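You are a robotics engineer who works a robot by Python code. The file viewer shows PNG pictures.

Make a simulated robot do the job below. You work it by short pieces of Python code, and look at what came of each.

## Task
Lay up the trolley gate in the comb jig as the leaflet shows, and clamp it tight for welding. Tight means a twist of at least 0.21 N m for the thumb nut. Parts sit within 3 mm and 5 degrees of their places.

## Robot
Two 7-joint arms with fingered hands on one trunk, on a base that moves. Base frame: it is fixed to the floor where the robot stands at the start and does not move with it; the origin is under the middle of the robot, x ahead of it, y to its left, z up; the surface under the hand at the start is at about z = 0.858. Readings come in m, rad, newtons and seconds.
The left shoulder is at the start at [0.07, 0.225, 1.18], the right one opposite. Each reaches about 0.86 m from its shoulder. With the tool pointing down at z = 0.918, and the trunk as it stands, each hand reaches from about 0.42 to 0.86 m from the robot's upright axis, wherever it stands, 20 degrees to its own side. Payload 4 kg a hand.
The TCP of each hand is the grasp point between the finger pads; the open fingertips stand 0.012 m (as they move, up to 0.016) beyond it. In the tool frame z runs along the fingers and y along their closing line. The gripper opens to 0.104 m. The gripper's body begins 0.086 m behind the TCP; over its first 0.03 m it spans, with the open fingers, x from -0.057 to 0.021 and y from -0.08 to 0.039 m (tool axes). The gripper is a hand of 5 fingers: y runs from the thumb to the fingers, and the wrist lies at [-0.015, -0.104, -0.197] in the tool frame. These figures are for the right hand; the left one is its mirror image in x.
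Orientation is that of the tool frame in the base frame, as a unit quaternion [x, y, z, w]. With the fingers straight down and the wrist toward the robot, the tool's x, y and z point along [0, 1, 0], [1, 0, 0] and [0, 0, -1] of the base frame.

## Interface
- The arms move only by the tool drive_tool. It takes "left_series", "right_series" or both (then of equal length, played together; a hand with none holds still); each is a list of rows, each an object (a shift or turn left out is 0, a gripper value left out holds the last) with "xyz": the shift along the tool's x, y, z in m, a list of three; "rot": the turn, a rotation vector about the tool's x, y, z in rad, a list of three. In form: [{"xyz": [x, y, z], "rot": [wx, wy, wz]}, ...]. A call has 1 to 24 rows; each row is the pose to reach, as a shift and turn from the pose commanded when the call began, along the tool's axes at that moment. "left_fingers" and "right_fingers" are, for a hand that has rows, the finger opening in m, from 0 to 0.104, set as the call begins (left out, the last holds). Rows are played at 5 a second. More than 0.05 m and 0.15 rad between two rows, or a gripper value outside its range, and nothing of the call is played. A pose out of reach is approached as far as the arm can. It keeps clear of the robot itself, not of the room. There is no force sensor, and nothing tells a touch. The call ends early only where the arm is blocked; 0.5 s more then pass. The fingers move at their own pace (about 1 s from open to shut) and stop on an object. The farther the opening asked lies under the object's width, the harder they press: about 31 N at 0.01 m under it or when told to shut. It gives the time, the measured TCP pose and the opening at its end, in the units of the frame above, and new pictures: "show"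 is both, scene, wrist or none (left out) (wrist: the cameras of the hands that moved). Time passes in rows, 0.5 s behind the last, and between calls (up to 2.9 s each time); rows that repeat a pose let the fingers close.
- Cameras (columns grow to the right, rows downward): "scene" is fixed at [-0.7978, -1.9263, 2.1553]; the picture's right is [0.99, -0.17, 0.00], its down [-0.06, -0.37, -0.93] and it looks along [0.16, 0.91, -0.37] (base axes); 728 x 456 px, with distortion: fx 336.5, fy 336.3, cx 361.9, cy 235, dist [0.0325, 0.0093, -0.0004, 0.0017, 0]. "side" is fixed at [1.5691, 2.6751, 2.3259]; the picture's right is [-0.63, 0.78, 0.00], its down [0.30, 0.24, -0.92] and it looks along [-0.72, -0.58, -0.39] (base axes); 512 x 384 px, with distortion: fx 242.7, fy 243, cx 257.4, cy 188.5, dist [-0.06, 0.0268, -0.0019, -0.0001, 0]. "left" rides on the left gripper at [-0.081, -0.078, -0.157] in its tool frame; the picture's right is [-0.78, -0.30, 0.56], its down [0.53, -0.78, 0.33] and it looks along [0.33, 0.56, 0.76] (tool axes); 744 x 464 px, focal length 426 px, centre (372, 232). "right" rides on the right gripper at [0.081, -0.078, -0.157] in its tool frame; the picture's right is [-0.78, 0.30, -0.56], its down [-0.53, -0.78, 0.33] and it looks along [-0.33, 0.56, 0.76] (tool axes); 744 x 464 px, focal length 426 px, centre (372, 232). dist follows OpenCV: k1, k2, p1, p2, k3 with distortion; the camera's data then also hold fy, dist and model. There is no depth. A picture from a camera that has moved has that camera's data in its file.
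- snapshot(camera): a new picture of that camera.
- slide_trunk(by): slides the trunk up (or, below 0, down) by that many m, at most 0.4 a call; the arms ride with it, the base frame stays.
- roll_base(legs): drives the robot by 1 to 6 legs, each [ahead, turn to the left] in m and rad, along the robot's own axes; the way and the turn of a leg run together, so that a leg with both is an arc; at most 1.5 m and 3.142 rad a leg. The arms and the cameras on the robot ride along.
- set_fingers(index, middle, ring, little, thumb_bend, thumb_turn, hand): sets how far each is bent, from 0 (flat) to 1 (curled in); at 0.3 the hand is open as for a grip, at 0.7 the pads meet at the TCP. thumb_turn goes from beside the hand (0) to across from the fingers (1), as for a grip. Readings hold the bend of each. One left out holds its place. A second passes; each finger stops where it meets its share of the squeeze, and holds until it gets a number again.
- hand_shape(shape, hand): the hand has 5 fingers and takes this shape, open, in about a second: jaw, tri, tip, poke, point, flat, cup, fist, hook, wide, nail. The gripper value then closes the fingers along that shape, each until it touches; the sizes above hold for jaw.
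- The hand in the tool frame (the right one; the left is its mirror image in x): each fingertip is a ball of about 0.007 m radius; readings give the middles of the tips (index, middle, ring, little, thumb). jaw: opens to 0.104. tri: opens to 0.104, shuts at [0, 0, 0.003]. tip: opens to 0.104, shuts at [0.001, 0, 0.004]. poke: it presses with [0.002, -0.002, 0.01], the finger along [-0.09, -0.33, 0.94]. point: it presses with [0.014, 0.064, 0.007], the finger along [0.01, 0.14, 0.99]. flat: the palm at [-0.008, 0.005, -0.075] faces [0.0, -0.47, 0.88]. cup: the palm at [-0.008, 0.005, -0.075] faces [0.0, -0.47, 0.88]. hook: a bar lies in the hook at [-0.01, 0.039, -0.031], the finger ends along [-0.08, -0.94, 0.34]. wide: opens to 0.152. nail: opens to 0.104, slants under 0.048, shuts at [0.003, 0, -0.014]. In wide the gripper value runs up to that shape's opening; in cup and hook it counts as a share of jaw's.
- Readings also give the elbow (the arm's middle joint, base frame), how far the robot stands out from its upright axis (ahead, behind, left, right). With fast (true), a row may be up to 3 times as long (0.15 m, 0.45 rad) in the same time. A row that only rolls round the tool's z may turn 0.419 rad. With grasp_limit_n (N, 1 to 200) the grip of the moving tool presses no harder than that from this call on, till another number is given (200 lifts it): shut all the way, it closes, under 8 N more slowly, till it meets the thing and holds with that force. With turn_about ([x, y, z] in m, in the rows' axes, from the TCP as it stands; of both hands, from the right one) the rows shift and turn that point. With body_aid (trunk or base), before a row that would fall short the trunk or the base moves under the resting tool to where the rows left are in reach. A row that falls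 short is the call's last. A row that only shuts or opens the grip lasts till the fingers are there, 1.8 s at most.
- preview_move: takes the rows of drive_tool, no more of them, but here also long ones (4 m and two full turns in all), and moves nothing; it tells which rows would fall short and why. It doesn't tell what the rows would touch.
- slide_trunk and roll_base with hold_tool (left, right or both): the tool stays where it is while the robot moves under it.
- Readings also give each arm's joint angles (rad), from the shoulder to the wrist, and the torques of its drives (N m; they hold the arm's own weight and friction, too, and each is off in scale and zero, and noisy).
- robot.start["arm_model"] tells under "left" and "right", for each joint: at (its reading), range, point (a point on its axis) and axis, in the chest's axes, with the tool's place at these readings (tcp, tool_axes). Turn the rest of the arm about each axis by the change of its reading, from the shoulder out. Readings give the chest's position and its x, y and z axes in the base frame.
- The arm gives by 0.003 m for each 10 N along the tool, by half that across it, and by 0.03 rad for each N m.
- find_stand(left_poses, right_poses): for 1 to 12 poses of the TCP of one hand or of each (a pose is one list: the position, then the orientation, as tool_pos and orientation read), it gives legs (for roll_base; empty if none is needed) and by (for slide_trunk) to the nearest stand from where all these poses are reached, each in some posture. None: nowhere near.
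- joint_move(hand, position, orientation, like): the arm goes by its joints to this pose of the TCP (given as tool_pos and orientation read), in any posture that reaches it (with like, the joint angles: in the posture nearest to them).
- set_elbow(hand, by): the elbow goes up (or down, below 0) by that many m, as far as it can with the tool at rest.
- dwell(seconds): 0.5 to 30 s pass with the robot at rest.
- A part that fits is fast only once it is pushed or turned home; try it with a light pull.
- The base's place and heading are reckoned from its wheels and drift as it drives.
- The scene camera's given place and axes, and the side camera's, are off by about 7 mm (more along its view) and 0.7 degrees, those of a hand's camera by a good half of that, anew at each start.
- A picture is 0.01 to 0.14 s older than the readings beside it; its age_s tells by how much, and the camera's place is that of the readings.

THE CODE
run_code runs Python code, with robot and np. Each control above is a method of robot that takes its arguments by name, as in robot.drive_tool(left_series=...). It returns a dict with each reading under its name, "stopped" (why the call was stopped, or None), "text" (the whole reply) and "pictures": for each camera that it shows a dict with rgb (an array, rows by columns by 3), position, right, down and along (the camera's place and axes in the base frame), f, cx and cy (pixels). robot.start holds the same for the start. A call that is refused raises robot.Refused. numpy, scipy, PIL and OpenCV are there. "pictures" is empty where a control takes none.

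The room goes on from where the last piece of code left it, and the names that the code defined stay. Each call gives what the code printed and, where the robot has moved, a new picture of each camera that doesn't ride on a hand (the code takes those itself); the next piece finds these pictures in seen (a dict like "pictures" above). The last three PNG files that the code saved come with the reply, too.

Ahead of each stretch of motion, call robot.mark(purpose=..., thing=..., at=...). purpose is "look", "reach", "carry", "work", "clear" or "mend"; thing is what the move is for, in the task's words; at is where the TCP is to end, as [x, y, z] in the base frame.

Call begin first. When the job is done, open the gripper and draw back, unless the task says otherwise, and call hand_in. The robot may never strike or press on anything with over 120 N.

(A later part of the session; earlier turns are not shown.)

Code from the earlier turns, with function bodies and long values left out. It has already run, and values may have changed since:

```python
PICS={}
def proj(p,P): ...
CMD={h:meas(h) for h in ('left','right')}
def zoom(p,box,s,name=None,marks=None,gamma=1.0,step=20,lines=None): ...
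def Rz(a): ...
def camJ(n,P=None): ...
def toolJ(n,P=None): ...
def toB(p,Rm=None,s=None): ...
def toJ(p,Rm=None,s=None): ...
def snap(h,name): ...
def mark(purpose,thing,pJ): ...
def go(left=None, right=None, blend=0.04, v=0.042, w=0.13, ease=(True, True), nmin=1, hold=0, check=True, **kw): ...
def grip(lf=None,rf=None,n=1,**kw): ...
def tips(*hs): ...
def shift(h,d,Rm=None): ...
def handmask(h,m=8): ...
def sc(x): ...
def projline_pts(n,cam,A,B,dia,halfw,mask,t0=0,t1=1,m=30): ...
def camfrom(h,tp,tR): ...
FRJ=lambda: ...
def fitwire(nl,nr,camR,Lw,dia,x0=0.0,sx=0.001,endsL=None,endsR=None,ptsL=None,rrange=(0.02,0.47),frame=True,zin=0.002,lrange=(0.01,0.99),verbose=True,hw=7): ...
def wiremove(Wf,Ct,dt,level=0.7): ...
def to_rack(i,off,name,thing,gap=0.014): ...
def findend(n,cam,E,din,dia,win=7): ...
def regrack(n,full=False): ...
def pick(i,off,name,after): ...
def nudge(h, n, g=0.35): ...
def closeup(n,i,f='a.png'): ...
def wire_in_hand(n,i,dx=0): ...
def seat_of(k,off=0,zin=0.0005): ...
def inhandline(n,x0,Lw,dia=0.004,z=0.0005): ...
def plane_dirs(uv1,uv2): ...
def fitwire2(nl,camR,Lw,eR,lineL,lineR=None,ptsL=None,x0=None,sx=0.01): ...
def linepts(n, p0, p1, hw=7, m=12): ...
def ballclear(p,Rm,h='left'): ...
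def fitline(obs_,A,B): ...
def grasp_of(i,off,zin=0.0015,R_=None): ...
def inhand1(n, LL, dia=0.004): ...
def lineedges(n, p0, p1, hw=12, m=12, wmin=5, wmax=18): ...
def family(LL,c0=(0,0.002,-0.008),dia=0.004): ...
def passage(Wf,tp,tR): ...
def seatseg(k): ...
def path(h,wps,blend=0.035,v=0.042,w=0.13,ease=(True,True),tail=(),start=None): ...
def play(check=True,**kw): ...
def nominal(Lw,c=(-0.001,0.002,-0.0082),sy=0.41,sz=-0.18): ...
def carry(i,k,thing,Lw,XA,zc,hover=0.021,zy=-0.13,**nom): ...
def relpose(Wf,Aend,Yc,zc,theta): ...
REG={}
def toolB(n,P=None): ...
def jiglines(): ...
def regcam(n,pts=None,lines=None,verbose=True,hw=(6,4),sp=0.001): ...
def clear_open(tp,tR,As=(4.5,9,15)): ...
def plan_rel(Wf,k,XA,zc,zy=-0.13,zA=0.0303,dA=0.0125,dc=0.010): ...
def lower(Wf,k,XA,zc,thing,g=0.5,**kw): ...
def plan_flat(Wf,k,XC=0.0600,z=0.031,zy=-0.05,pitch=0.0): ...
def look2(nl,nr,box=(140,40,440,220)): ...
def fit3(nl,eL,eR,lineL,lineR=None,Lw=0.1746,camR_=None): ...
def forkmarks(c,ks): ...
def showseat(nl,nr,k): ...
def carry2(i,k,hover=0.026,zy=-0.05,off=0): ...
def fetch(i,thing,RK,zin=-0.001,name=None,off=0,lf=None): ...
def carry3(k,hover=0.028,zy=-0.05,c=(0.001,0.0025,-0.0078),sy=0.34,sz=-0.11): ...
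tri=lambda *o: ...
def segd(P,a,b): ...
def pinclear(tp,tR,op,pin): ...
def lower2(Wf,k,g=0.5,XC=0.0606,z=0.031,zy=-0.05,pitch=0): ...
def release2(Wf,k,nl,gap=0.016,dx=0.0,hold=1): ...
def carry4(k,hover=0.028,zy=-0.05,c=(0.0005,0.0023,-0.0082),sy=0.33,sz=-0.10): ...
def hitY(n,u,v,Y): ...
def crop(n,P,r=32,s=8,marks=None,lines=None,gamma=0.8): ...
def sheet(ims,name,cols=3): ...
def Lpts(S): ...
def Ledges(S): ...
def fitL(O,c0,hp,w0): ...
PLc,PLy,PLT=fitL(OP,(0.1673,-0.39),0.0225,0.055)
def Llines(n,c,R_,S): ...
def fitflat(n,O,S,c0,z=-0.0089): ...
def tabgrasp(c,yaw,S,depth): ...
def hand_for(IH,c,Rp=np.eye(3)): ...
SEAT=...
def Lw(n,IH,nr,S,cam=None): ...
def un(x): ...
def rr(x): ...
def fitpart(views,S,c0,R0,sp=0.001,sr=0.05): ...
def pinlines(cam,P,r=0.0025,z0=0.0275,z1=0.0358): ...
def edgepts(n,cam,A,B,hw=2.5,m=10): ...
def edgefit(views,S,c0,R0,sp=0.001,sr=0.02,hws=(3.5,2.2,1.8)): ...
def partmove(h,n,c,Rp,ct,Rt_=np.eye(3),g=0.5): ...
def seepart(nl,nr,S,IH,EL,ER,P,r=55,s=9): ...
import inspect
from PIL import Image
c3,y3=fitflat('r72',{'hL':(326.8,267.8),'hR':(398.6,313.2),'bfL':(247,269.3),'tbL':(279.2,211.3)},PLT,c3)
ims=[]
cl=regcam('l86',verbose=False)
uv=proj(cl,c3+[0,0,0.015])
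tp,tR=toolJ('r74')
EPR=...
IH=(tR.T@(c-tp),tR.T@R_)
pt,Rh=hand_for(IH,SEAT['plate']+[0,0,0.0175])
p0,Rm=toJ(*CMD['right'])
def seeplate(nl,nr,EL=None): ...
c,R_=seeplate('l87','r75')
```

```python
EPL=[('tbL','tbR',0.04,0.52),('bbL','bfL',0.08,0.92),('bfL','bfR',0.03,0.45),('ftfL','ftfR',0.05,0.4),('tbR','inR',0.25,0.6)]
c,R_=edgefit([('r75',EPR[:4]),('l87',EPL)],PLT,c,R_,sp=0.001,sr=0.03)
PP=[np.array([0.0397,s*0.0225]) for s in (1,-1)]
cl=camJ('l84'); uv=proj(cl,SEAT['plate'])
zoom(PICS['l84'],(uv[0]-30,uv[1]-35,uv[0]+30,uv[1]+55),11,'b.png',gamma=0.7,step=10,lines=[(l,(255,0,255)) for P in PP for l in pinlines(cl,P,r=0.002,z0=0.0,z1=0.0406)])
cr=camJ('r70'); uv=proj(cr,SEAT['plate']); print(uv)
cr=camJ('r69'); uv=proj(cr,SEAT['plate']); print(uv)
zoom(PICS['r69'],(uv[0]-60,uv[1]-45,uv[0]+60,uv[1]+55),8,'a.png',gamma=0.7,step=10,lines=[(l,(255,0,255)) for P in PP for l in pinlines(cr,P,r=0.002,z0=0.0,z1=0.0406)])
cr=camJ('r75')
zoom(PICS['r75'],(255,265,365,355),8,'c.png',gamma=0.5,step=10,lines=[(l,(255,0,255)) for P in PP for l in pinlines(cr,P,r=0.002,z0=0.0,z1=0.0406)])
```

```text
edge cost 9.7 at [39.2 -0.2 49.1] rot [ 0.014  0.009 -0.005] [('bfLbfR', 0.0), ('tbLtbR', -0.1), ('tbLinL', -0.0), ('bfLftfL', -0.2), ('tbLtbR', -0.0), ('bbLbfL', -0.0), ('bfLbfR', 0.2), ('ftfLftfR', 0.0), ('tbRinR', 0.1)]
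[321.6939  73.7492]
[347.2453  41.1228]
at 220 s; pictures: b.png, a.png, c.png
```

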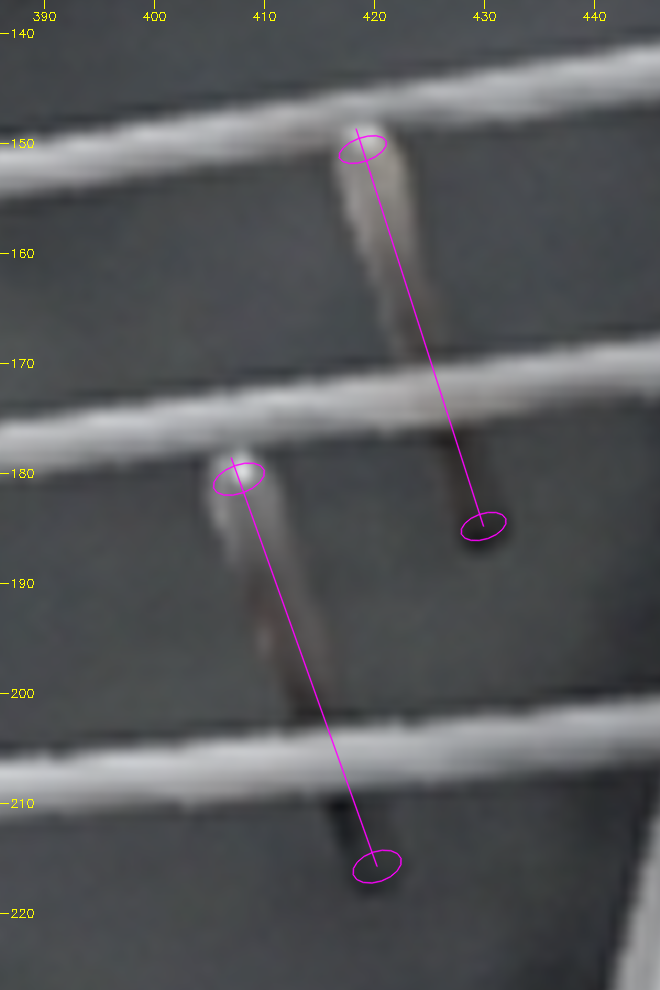

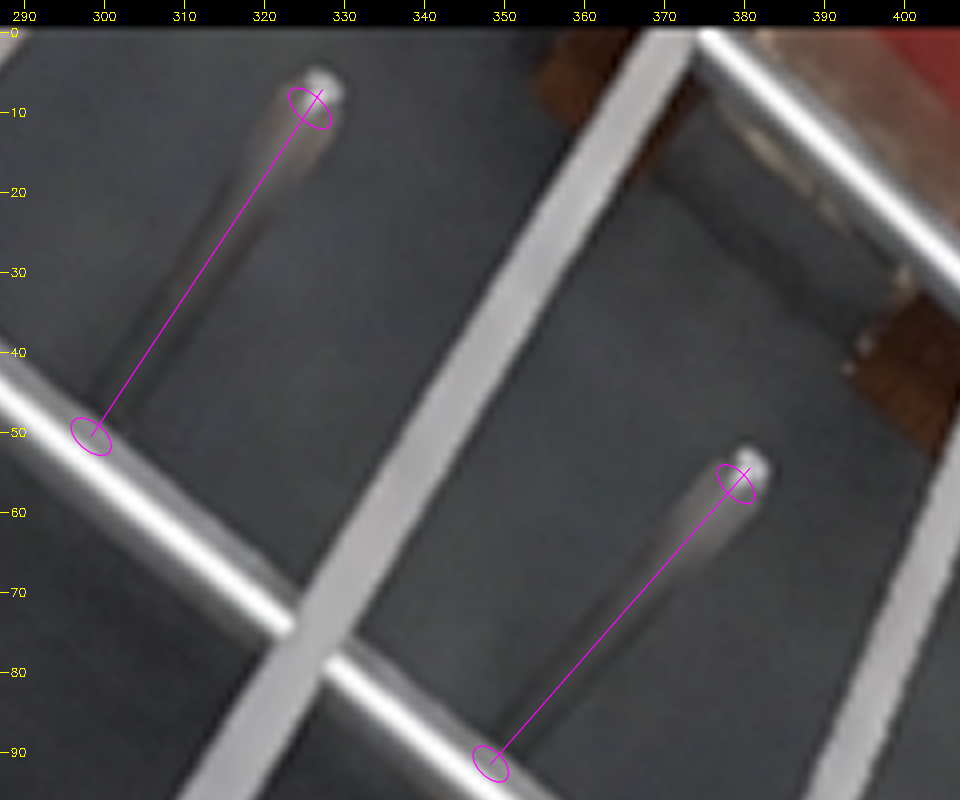

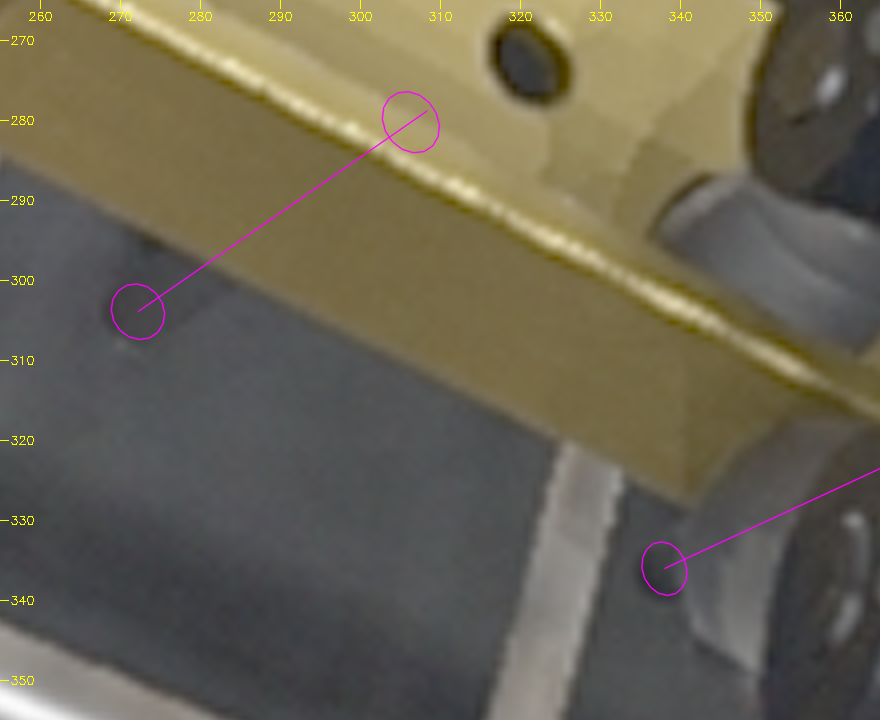

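```python
tp,tR=toolJ('r75'); IH=(tR.T@(c-tp),tR.T@R_)
SEAT['plate']=np.array([0.0395,0,0.0315])
p,Rm=partmove('right','r75',c,R_,SEAT['plate']+[0,0,0.0115],g=0.3)
go(right=[(p,Rm)],v=0.004,nmin=2)
c,R_=seeplate('l88','r76',EPL)
```

```text
cmd-meas [ 0.6  0.2 -0.8] move [ 0.2  0.4 -6.2]
right t 221.4 pos [0.6624 0.0683 0.9228] err mm [ 1.2  0.  -1.7] rot err [-0.002  0.004  0.005] gap 0.0 q [0.716, 0.34, -1.201, 1.756, 0.045, -1.492, 1.257] stopped None
edge cost 9.9 at [40.6  0.2 41.3] rot [ 0.002 -0.01   0.002] [('bfLbfR', -0.1), ('tbLtbR', -0.0), ('tbLinL', -0.1), ('bfLftfL', -0.3), ('tbLtbR', 0.1), ('bbLbfL', -0.1), ('bfLbfR', 0.2), ('ftfLftfR', 0.1), ('tbRinR', 0.1)]
at 221 s; pictures: scene, side, a.png, b.png
```

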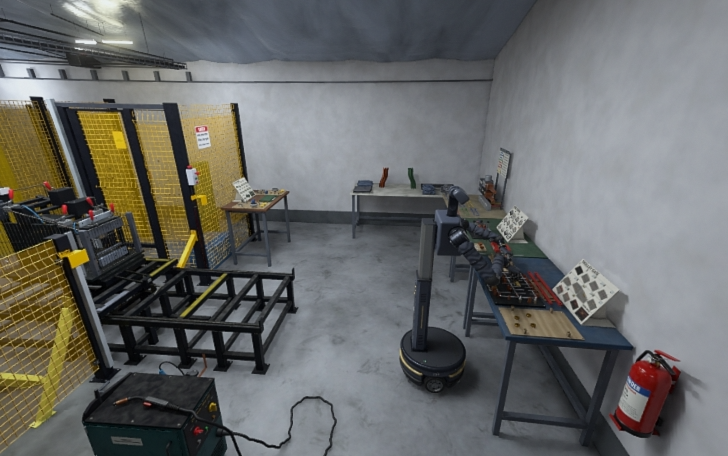

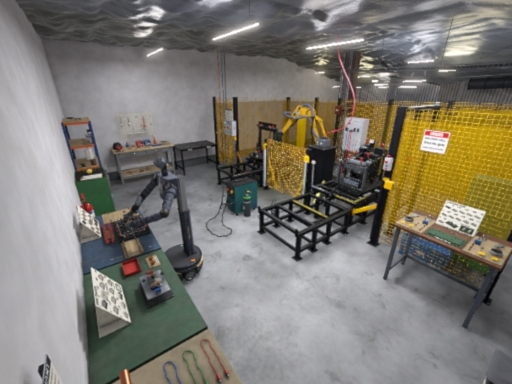

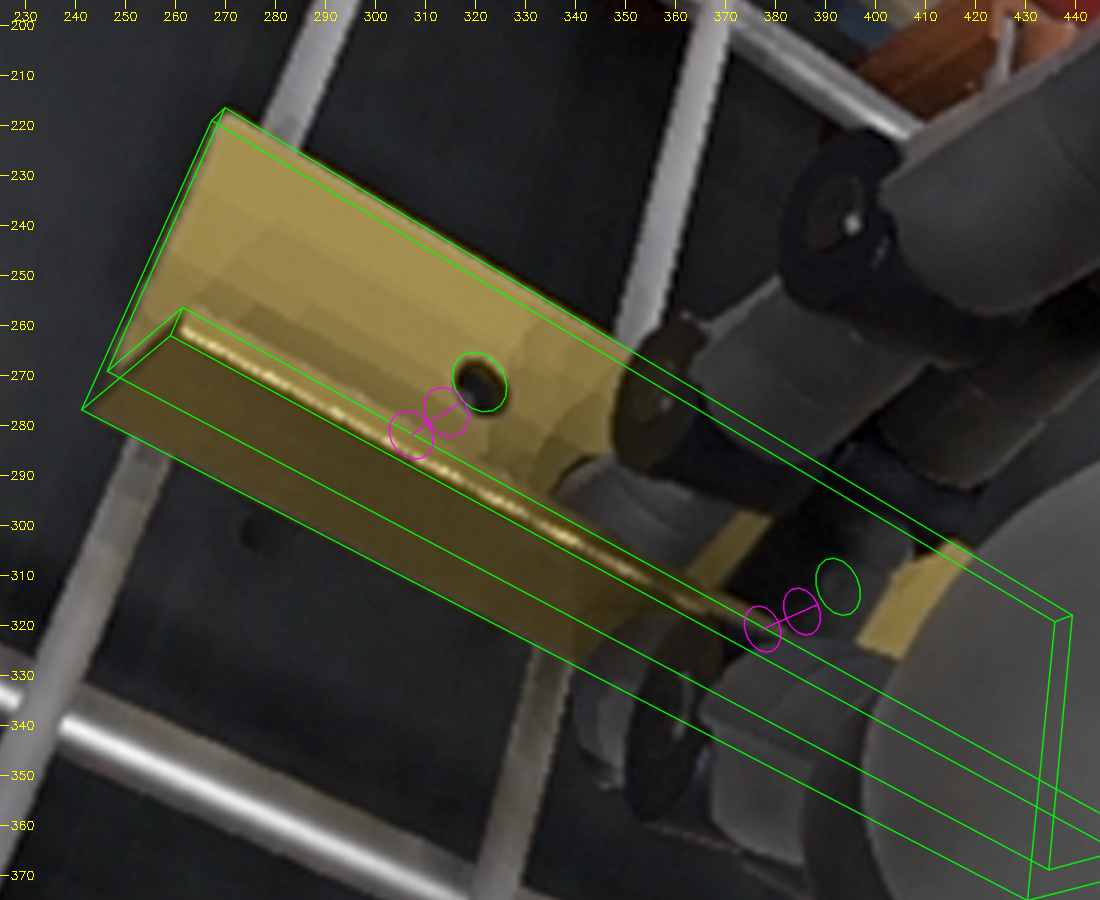

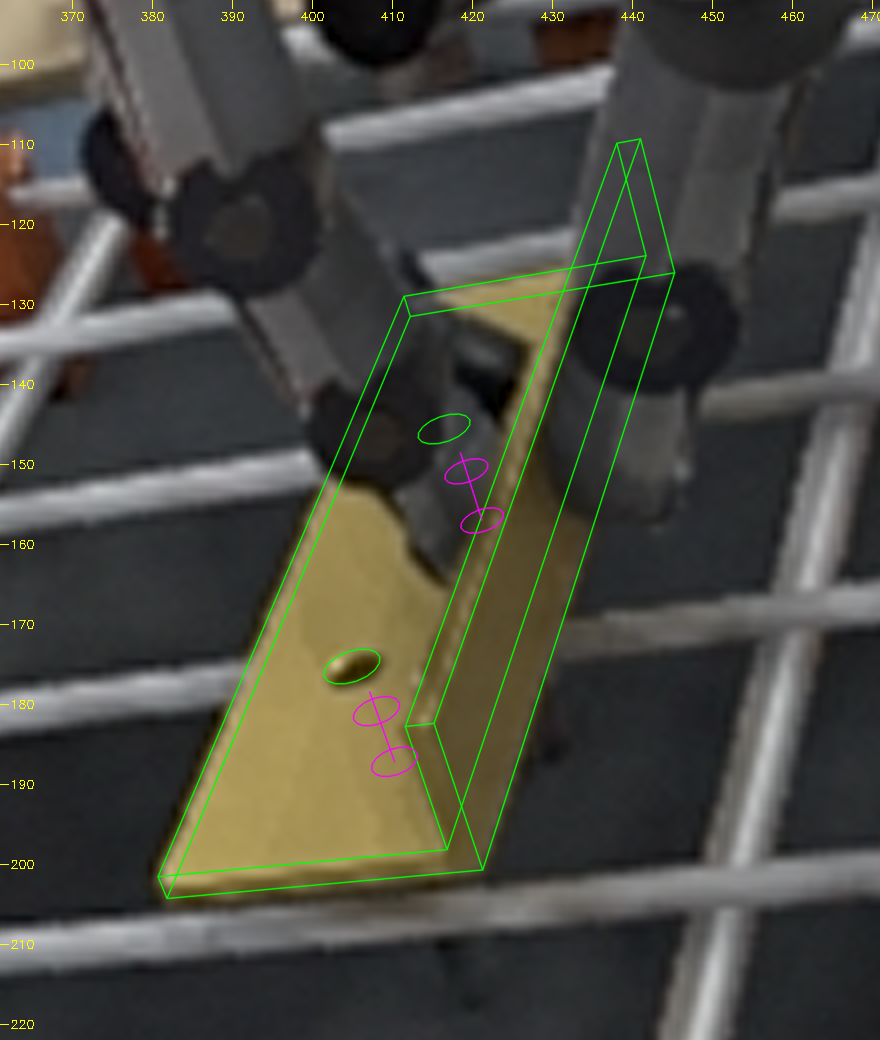

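```python
p0,Rm=toJ(*CMD['right'])
rows=[toB(p0+d,Rm) for d in np.array([[-0.0008,0,-0.0005],[-0.0008,0,-0.0025],[-0.0008,0,-0.005],[-0.0008,0,-0.0078],[-0.0008,0,-0.0095]])]
play(right=rows)
c,R_=seeplate('l89','r77',EPL)
tp,tR=toolJ('r77'); print((tp+tR@IH[0])*1000)
```

```text
right t 222.8 pos [0.6609 0.0709 0.9132] err mm [ 0.5  2.4 -1.8] rot err [-0.001 -0.001  0.006] gap 0.0 q [0.714, 0.342, -1.225, 1.74, 0.038, -1.471, 1.281] stopped None
edge cost 11.0 at [38.8  1.4 32.7] rot [ 0.018 -0.021  0.001] [('bfLbfR', -0.1), ('tbLtbR', 0.0), ('tbLinL', -0.1), ('bfLftfL', -0.7), ('tbLtbR', -0.0), ('bbLbfL', -0.3), ('bfLbfR', 0.1), ('ftfLftfR', 0.1), ('tbRinR', 0.1)]
[39.2104  1.0604 31.5203]
at 223 s; pictures: scene, side, a.png, b.png
```

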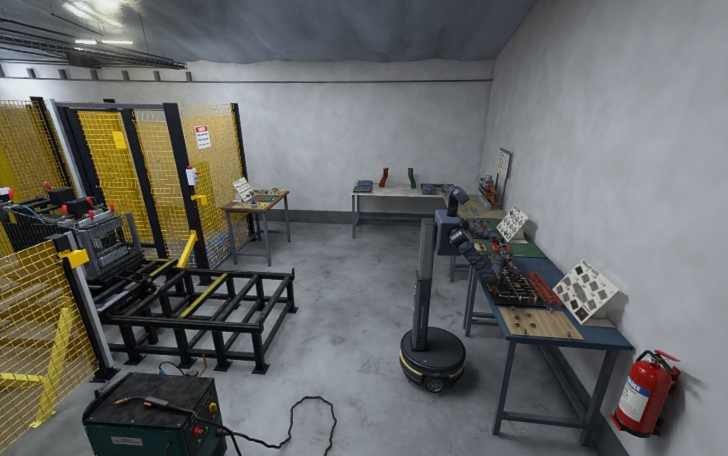

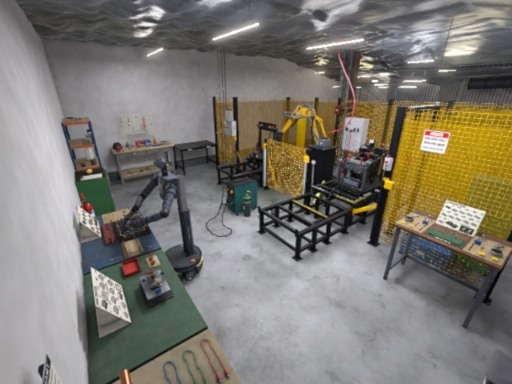

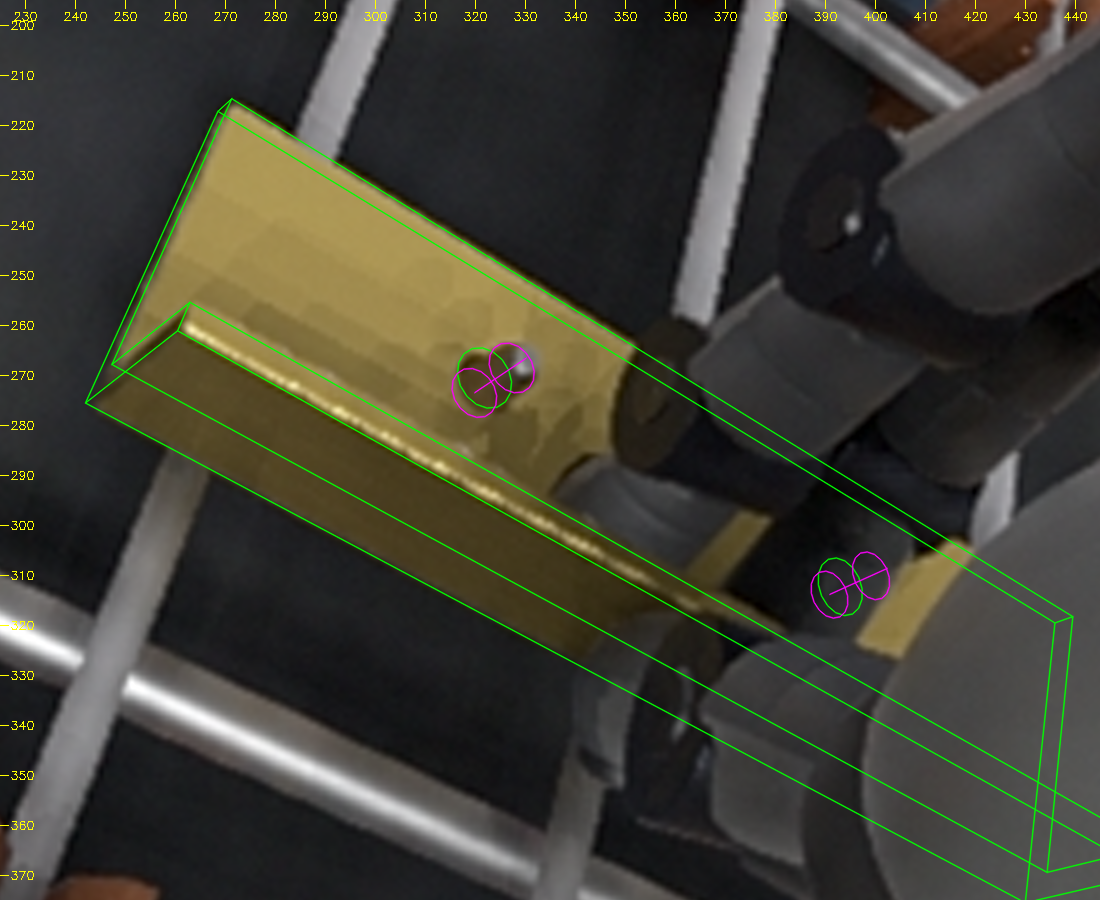

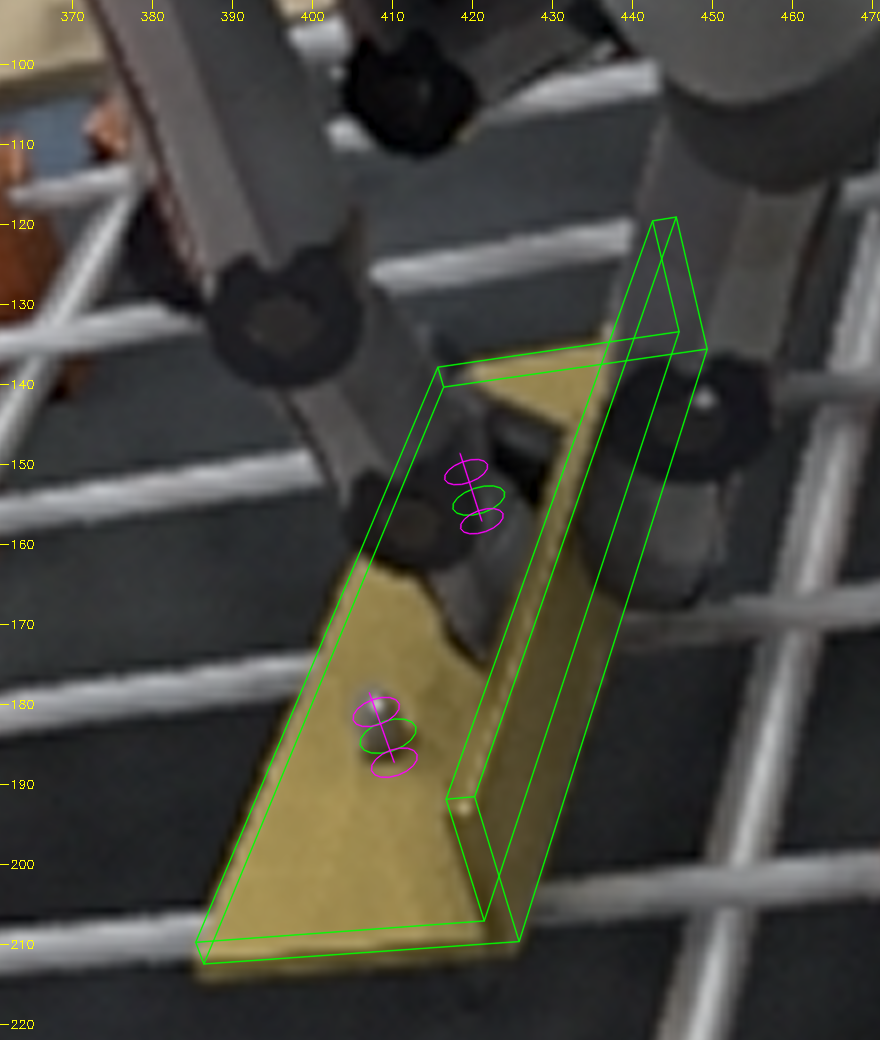

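```python
p0,Rm=toJ(*CMD['right'])
p=p0+[0,0,0.05]; mark('clear','plate',p)
rows=[toB(p0+[0,0,0.0003],Rm)]*2+[toB(p0+[0,0,z],Rm) for z in (0.003,0.012,0.028,0.042,0.05)]
play(right=rows,rf=0.012)
snap('left','l90'); snap('right','r78'); cl=regcam('l90'); cr=regcam('r78')
uv=proj(cl,SEAT['plate']+[-0.004,0,0.005]); zoom(PICS['l90'],(uv[0]-55,uv[1]-65,uv[0]+55,uv[1]+65),7,'b.png',gamma=0.8,step=10,lines=Llines('l90',SEAT['plate'],np.eye(3),PLT))
Image.fromarray(PICS['r78']['rgb']).resize((1488,928),Image.LANCZOS).save('a.png')
Image.fromarray(PICS['l90']['rgb']).resize((1488,928),Image.LANCZOS).save('c.png')
```

```text
right t 225.5 pos [0.6605 0.0683 0.9627] err mm [ 0.1 -0.2 -2.3] rot err [-0.001 -0.001  0.006] gap 0.0118 q [0.763, 0.346, -1.169, 1.838, 0.098, -1.587, 1.229] stopped None
l90 corr [-1.  -0.4  0.1  1.9 -2.  -0.1] lines [(20, -0.2), (11, -0.5), (19, -1.2), (12, -0.2), (25, 0.3), (21, -0.6), (21, -0.4), (13, -0.1), (25, -0.5), (16, -0.6), (6, -0.4), (5, -0.0)] pts []
r78 corr [-0.5 -0.5  0.1 -0.3  0.  -0.6] lines [(14, -0.1), (20, 0.0), (12, -0.0), (11, -0.2), (16, -0.9), (25, 0.9)] pts []
at 225 s; pictures: scene, side, b.png, a.png, c.png
```

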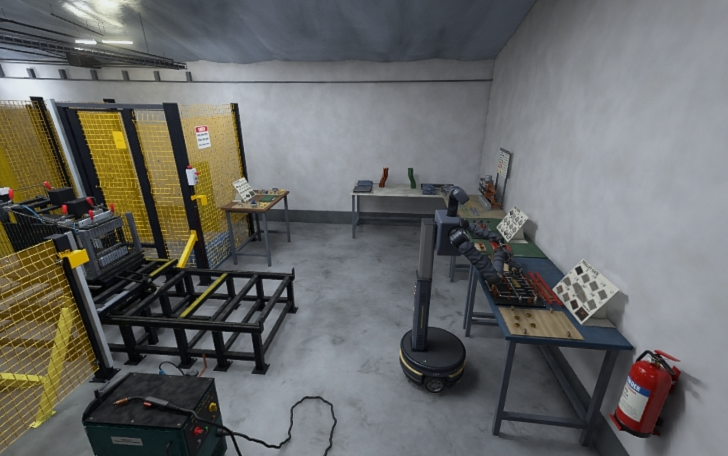

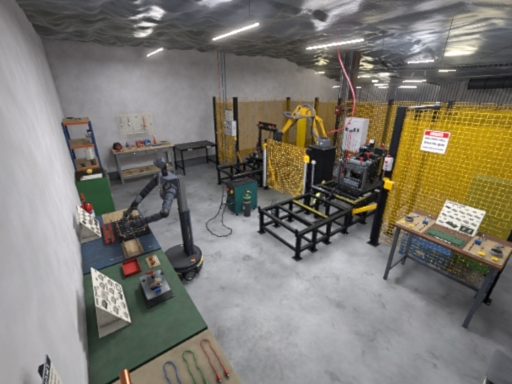

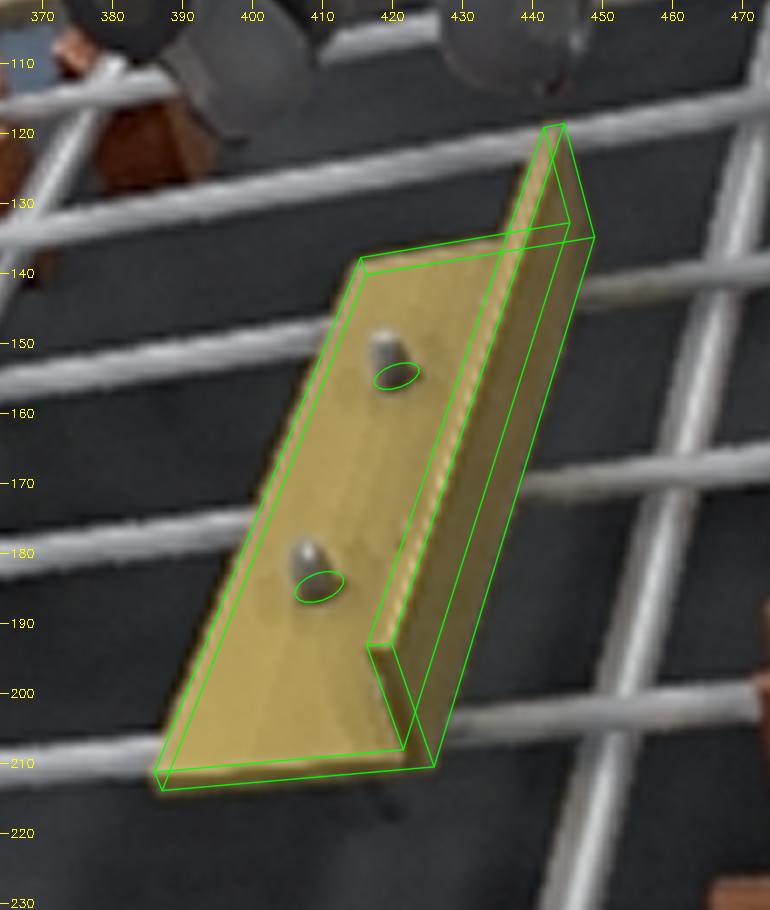

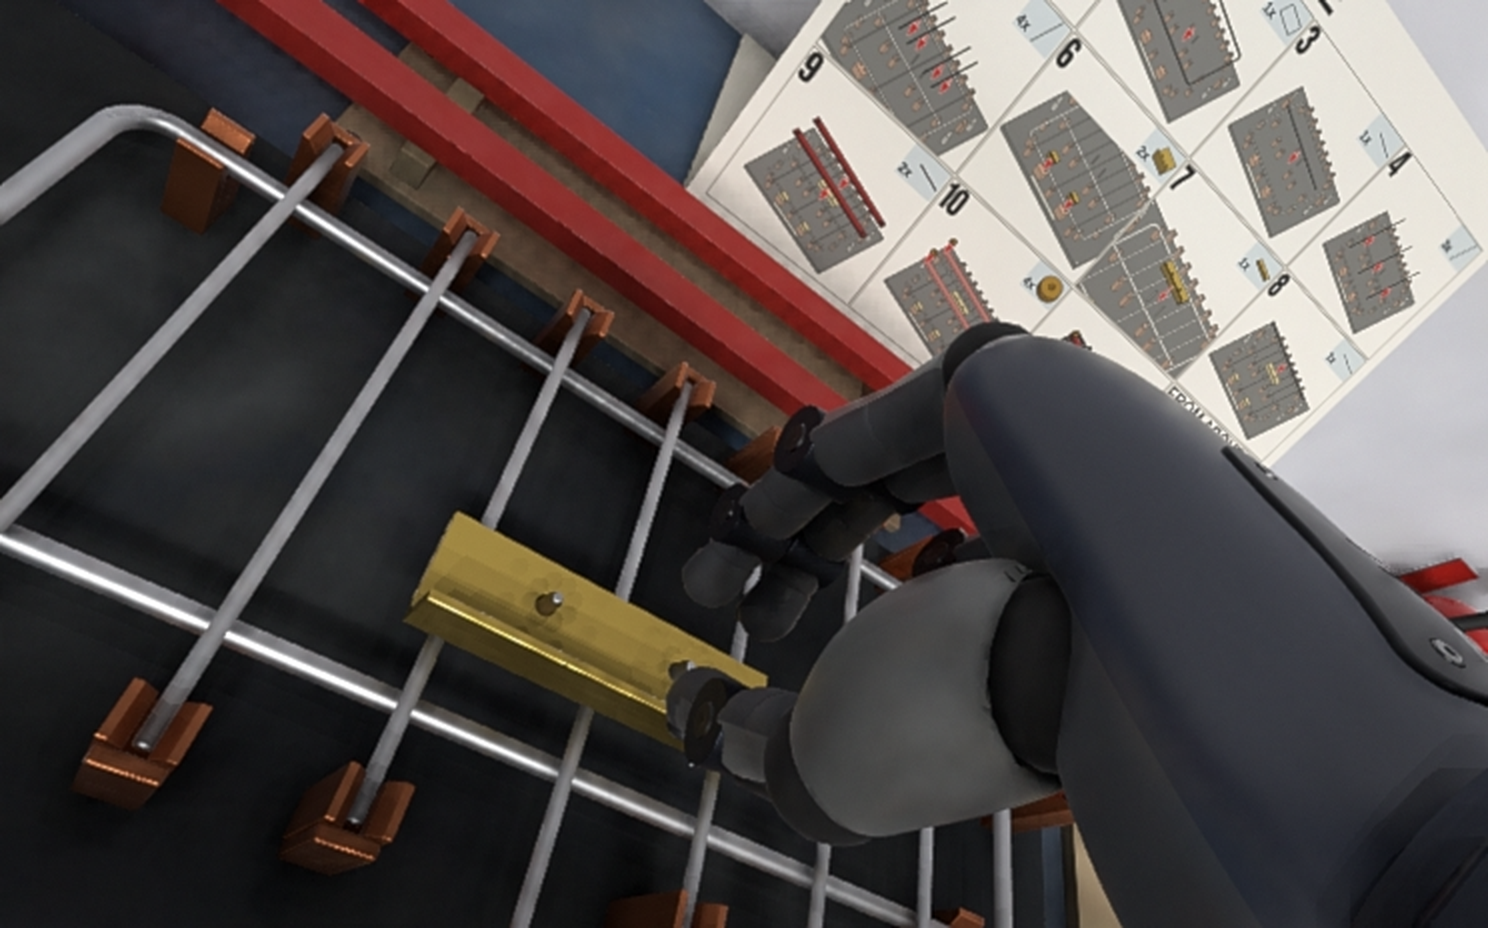

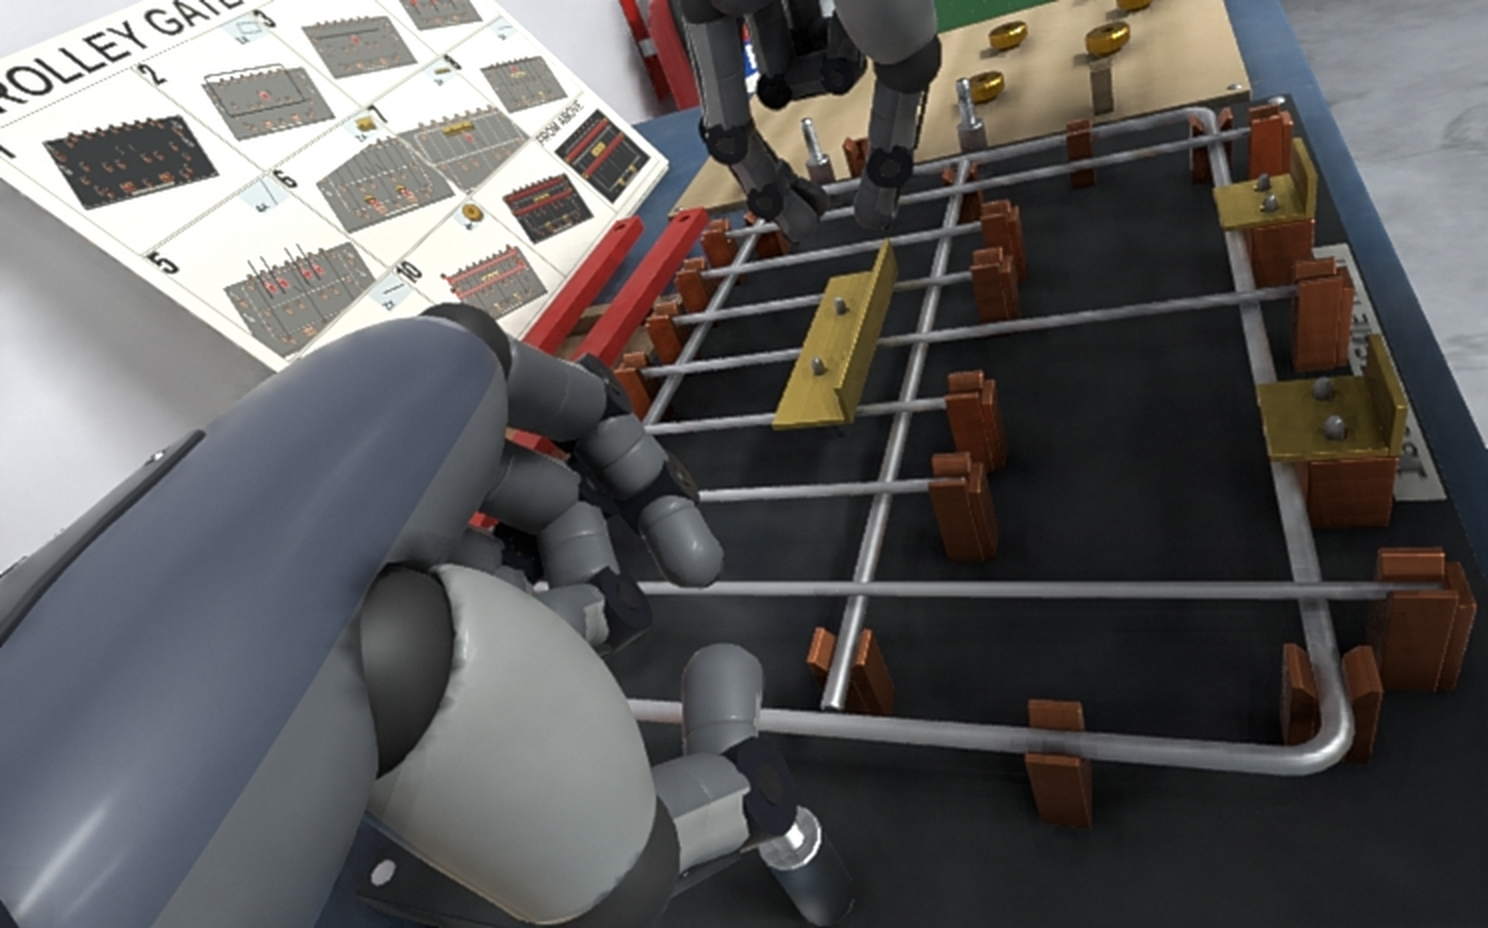

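```python
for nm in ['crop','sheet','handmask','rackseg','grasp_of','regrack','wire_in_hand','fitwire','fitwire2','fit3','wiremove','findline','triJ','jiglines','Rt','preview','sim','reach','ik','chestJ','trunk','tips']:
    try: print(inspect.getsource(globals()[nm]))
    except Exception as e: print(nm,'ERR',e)
def best(P,k=10):
    o=[]
    for n,p in PICS.items():
        try: c=camJ(n)
        except Exception: continue
        d=P-c['position'] if isinstance(c,dict) else None
        if d is None: print(type(c)); break
        if d@c['along']<0.05: continue
        uv=proj(c,P)
        if not(15<uv[0]<729 and 15<uv[1]<449): continue
        m=handmask(p['hand'],8)
        o.append((round(float(np.linalg.norm(d)),3),n,bool(m[int(uv[1]),int(uv[0])]),n in REG))
    return sorted(o)
print(best(np.array([0.067,0.205,0.04])))
print(best(np.array([0.067,-0.205,0.04])))
```

```text
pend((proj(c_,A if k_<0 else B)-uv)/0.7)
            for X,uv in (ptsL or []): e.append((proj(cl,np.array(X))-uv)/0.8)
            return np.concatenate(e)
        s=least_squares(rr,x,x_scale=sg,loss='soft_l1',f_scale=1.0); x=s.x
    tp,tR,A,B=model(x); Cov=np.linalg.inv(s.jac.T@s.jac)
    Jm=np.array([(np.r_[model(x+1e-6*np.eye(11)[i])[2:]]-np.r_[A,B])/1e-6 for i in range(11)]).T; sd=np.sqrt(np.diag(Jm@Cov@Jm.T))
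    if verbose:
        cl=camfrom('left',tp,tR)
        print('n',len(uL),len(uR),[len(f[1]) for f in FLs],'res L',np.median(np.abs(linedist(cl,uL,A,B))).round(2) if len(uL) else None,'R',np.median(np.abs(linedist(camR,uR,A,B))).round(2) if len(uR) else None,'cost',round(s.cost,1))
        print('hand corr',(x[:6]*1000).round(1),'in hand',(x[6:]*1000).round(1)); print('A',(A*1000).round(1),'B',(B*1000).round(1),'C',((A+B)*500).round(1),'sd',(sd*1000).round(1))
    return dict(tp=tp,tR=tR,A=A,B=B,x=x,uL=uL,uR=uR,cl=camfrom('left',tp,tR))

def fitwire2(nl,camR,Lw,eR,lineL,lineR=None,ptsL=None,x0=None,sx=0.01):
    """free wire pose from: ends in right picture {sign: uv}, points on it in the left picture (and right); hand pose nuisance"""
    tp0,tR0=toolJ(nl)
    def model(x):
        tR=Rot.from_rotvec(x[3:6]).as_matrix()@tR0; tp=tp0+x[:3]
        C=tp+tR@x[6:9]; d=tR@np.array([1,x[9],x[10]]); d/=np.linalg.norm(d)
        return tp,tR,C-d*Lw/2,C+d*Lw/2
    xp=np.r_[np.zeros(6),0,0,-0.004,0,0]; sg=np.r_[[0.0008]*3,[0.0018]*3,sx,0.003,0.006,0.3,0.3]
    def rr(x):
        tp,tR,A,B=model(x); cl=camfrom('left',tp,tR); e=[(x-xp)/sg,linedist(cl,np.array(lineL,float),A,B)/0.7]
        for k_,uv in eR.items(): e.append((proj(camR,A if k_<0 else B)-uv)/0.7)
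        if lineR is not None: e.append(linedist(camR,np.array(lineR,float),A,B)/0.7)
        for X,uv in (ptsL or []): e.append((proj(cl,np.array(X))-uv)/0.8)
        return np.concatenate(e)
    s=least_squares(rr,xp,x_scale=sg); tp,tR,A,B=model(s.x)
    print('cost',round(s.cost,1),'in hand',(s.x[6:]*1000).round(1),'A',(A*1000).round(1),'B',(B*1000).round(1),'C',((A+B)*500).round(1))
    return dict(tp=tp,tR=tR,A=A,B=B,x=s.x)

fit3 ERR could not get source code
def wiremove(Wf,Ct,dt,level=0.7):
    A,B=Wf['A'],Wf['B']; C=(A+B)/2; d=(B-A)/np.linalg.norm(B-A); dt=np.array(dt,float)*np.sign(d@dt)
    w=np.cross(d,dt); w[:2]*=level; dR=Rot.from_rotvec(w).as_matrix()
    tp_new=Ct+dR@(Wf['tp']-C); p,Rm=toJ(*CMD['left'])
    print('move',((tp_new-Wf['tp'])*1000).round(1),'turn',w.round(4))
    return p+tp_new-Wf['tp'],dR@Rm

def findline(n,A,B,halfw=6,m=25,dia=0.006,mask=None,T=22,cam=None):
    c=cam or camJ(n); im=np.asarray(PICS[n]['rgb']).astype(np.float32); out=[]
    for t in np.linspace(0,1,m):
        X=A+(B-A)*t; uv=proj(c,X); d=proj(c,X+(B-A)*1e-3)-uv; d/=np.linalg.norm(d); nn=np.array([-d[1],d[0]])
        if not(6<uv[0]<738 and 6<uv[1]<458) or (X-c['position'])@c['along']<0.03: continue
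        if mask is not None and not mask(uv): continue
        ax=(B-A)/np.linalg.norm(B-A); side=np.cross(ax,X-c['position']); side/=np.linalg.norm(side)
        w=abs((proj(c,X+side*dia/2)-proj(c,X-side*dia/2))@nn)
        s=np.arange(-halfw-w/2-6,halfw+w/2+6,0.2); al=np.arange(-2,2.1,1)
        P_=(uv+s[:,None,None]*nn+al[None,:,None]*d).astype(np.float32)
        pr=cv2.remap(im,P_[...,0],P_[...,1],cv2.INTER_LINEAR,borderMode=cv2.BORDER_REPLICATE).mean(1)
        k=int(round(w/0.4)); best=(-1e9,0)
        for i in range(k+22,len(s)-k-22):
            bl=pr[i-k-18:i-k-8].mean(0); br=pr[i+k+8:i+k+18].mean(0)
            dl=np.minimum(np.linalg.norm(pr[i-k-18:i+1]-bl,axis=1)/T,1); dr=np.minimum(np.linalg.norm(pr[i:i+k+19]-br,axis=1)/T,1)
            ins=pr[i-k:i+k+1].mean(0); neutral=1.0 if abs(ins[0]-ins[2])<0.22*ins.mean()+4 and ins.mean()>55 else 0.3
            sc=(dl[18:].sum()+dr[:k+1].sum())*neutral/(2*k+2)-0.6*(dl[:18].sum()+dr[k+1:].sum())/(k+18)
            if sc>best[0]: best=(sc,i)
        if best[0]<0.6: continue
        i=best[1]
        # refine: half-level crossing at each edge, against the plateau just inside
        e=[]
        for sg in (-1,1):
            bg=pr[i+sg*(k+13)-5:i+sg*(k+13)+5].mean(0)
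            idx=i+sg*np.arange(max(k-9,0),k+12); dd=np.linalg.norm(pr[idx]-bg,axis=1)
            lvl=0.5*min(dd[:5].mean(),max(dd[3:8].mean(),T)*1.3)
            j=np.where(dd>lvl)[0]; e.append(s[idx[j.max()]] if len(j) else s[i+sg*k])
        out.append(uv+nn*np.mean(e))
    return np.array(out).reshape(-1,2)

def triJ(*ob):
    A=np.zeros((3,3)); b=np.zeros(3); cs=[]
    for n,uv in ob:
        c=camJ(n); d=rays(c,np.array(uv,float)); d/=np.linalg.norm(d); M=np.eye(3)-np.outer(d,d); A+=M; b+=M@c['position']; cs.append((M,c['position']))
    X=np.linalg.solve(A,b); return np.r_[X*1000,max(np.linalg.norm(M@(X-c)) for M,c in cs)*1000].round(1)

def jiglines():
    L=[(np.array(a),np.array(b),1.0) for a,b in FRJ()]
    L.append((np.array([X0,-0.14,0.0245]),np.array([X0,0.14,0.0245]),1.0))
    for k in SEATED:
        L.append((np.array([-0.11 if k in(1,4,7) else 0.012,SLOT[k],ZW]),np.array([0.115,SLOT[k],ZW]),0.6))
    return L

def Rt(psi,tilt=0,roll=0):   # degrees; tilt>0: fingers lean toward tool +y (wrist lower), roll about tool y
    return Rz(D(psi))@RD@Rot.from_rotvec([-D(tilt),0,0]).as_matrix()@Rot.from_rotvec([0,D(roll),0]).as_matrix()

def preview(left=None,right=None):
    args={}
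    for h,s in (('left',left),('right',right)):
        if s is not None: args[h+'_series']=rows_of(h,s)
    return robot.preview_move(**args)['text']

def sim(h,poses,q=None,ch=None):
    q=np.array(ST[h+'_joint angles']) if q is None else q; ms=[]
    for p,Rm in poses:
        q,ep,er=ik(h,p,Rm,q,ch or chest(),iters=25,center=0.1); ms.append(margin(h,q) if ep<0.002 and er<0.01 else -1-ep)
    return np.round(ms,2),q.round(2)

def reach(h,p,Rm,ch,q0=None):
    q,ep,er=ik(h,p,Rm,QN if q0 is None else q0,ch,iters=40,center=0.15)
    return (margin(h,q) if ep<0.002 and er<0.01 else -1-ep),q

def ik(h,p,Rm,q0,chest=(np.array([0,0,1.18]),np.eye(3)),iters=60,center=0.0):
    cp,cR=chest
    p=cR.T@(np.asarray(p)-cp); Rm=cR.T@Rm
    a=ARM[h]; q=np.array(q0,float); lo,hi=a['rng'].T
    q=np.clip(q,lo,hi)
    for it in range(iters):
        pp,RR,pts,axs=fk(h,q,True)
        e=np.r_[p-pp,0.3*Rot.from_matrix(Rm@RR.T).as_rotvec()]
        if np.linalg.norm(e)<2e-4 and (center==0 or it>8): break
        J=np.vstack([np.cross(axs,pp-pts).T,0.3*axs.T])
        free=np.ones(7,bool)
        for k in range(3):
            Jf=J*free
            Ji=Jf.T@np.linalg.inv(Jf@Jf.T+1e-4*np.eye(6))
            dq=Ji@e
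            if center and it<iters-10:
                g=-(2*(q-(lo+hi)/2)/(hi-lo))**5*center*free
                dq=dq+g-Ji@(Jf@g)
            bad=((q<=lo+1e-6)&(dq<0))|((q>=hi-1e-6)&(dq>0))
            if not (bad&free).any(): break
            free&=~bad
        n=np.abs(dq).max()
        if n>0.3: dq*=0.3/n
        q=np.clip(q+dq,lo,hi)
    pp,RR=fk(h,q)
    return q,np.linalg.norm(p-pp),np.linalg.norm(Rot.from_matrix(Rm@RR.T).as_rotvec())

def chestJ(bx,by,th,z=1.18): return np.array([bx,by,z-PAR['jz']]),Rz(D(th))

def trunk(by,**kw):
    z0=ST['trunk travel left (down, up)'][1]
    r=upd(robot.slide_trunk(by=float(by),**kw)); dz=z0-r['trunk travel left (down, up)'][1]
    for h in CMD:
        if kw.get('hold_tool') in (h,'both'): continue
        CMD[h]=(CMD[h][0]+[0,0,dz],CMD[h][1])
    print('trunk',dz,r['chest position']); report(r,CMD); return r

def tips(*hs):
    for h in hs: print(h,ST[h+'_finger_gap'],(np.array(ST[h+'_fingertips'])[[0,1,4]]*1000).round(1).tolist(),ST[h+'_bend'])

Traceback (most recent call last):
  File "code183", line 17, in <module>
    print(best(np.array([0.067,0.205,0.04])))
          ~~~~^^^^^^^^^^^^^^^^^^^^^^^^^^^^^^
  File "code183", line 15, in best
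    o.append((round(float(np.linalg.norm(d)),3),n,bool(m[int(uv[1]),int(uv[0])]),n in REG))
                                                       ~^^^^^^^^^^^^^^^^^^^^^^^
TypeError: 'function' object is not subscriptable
at 225 s; pictures: none, as the robot has not moved
```

```python
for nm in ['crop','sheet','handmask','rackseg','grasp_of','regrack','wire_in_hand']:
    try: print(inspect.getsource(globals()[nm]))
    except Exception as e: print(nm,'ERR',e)
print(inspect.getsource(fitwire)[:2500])
def best(P,k=10):
    o=[]
    for n,p in PICS.items():
        try: c=camJ(n)
        except Exception: continue
        d=P-c['position']
        if d@c['along']<0.05: continue
        uv=proj(c,P)
        if not(15<uv[0]<729 and 15<uv[1]<449): continue
        if handmask(p['hand'],8)(uv): o.append((round(float(np.linalg.norm(d)),3),n,n in REG))
    return sorted(o)[:k]
print(best(np.array([0.067,0.205,0.04]),16))
print(best(np.array([0.067,-0.205,0.04]),16))
```

```text
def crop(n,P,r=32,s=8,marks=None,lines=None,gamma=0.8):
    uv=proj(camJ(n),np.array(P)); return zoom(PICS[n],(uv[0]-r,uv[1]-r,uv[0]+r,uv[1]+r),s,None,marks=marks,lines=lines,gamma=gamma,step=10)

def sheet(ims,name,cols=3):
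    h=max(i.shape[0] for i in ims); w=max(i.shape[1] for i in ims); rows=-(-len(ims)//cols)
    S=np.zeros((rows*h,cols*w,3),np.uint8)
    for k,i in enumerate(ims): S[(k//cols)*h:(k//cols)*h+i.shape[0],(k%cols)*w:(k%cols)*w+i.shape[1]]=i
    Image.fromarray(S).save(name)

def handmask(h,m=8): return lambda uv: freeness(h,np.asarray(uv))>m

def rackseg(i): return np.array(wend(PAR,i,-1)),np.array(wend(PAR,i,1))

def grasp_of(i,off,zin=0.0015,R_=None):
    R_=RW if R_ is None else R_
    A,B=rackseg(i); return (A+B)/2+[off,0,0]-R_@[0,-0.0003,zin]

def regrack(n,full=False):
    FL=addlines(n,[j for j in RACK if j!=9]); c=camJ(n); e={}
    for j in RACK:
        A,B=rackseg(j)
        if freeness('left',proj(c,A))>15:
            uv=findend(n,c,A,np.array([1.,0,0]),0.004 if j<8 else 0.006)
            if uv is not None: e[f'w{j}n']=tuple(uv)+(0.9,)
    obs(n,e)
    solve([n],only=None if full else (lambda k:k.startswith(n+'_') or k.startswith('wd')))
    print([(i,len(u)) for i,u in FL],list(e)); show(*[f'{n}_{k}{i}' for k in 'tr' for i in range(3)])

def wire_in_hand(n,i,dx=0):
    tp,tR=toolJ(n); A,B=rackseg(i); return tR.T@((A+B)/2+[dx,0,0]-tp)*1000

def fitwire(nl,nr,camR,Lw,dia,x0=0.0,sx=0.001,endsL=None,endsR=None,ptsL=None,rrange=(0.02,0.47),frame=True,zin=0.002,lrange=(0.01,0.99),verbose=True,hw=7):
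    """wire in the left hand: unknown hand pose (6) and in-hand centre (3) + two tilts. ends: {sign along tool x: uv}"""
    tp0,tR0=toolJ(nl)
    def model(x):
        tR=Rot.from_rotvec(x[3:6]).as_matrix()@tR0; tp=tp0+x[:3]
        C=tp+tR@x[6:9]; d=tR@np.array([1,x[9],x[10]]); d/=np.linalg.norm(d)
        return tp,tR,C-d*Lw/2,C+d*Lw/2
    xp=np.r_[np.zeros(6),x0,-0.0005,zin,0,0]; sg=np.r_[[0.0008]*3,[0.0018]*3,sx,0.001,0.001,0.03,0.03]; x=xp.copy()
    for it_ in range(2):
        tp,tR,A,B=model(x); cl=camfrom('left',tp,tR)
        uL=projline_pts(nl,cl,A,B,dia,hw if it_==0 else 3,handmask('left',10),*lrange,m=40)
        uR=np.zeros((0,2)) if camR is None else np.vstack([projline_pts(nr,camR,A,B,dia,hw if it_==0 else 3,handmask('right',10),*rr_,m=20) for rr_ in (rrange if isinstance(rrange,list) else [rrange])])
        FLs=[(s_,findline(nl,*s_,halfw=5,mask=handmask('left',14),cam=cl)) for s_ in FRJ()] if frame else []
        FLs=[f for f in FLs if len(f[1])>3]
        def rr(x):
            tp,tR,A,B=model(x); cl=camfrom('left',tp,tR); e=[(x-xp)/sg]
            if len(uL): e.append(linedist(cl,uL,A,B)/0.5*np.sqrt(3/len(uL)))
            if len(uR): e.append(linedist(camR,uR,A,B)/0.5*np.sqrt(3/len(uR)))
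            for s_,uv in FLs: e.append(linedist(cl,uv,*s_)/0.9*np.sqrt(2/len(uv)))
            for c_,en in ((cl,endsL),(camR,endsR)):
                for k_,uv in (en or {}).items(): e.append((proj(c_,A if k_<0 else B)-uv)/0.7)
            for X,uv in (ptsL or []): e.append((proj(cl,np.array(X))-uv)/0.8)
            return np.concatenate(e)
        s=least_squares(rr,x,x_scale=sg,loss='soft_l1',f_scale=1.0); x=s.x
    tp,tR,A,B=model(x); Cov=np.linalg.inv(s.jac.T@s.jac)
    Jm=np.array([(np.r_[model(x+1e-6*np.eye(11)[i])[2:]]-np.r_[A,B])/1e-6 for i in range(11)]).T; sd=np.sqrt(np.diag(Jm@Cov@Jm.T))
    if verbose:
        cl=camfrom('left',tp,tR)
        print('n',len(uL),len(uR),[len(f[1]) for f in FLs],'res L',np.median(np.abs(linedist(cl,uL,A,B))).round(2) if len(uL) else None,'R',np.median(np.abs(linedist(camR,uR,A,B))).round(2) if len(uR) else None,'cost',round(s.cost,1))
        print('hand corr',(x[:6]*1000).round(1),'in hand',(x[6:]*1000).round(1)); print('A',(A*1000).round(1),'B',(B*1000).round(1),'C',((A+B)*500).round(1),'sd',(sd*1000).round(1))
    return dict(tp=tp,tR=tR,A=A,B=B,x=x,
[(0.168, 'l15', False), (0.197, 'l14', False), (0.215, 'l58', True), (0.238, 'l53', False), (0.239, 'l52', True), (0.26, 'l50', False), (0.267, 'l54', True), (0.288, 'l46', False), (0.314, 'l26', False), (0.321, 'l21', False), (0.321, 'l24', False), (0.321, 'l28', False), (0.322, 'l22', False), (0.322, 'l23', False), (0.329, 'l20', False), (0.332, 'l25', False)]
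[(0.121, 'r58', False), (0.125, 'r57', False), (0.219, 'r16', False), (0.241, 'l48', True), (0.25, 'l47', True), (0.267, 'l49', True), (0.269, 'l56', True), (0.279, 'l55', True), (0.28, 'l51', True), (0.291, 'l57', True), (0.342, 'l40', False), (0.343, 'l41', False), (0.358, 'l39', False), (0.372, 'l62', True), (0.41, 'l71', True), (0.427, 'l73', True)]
at 225 s; pictures: none, as the robot has not moved
```

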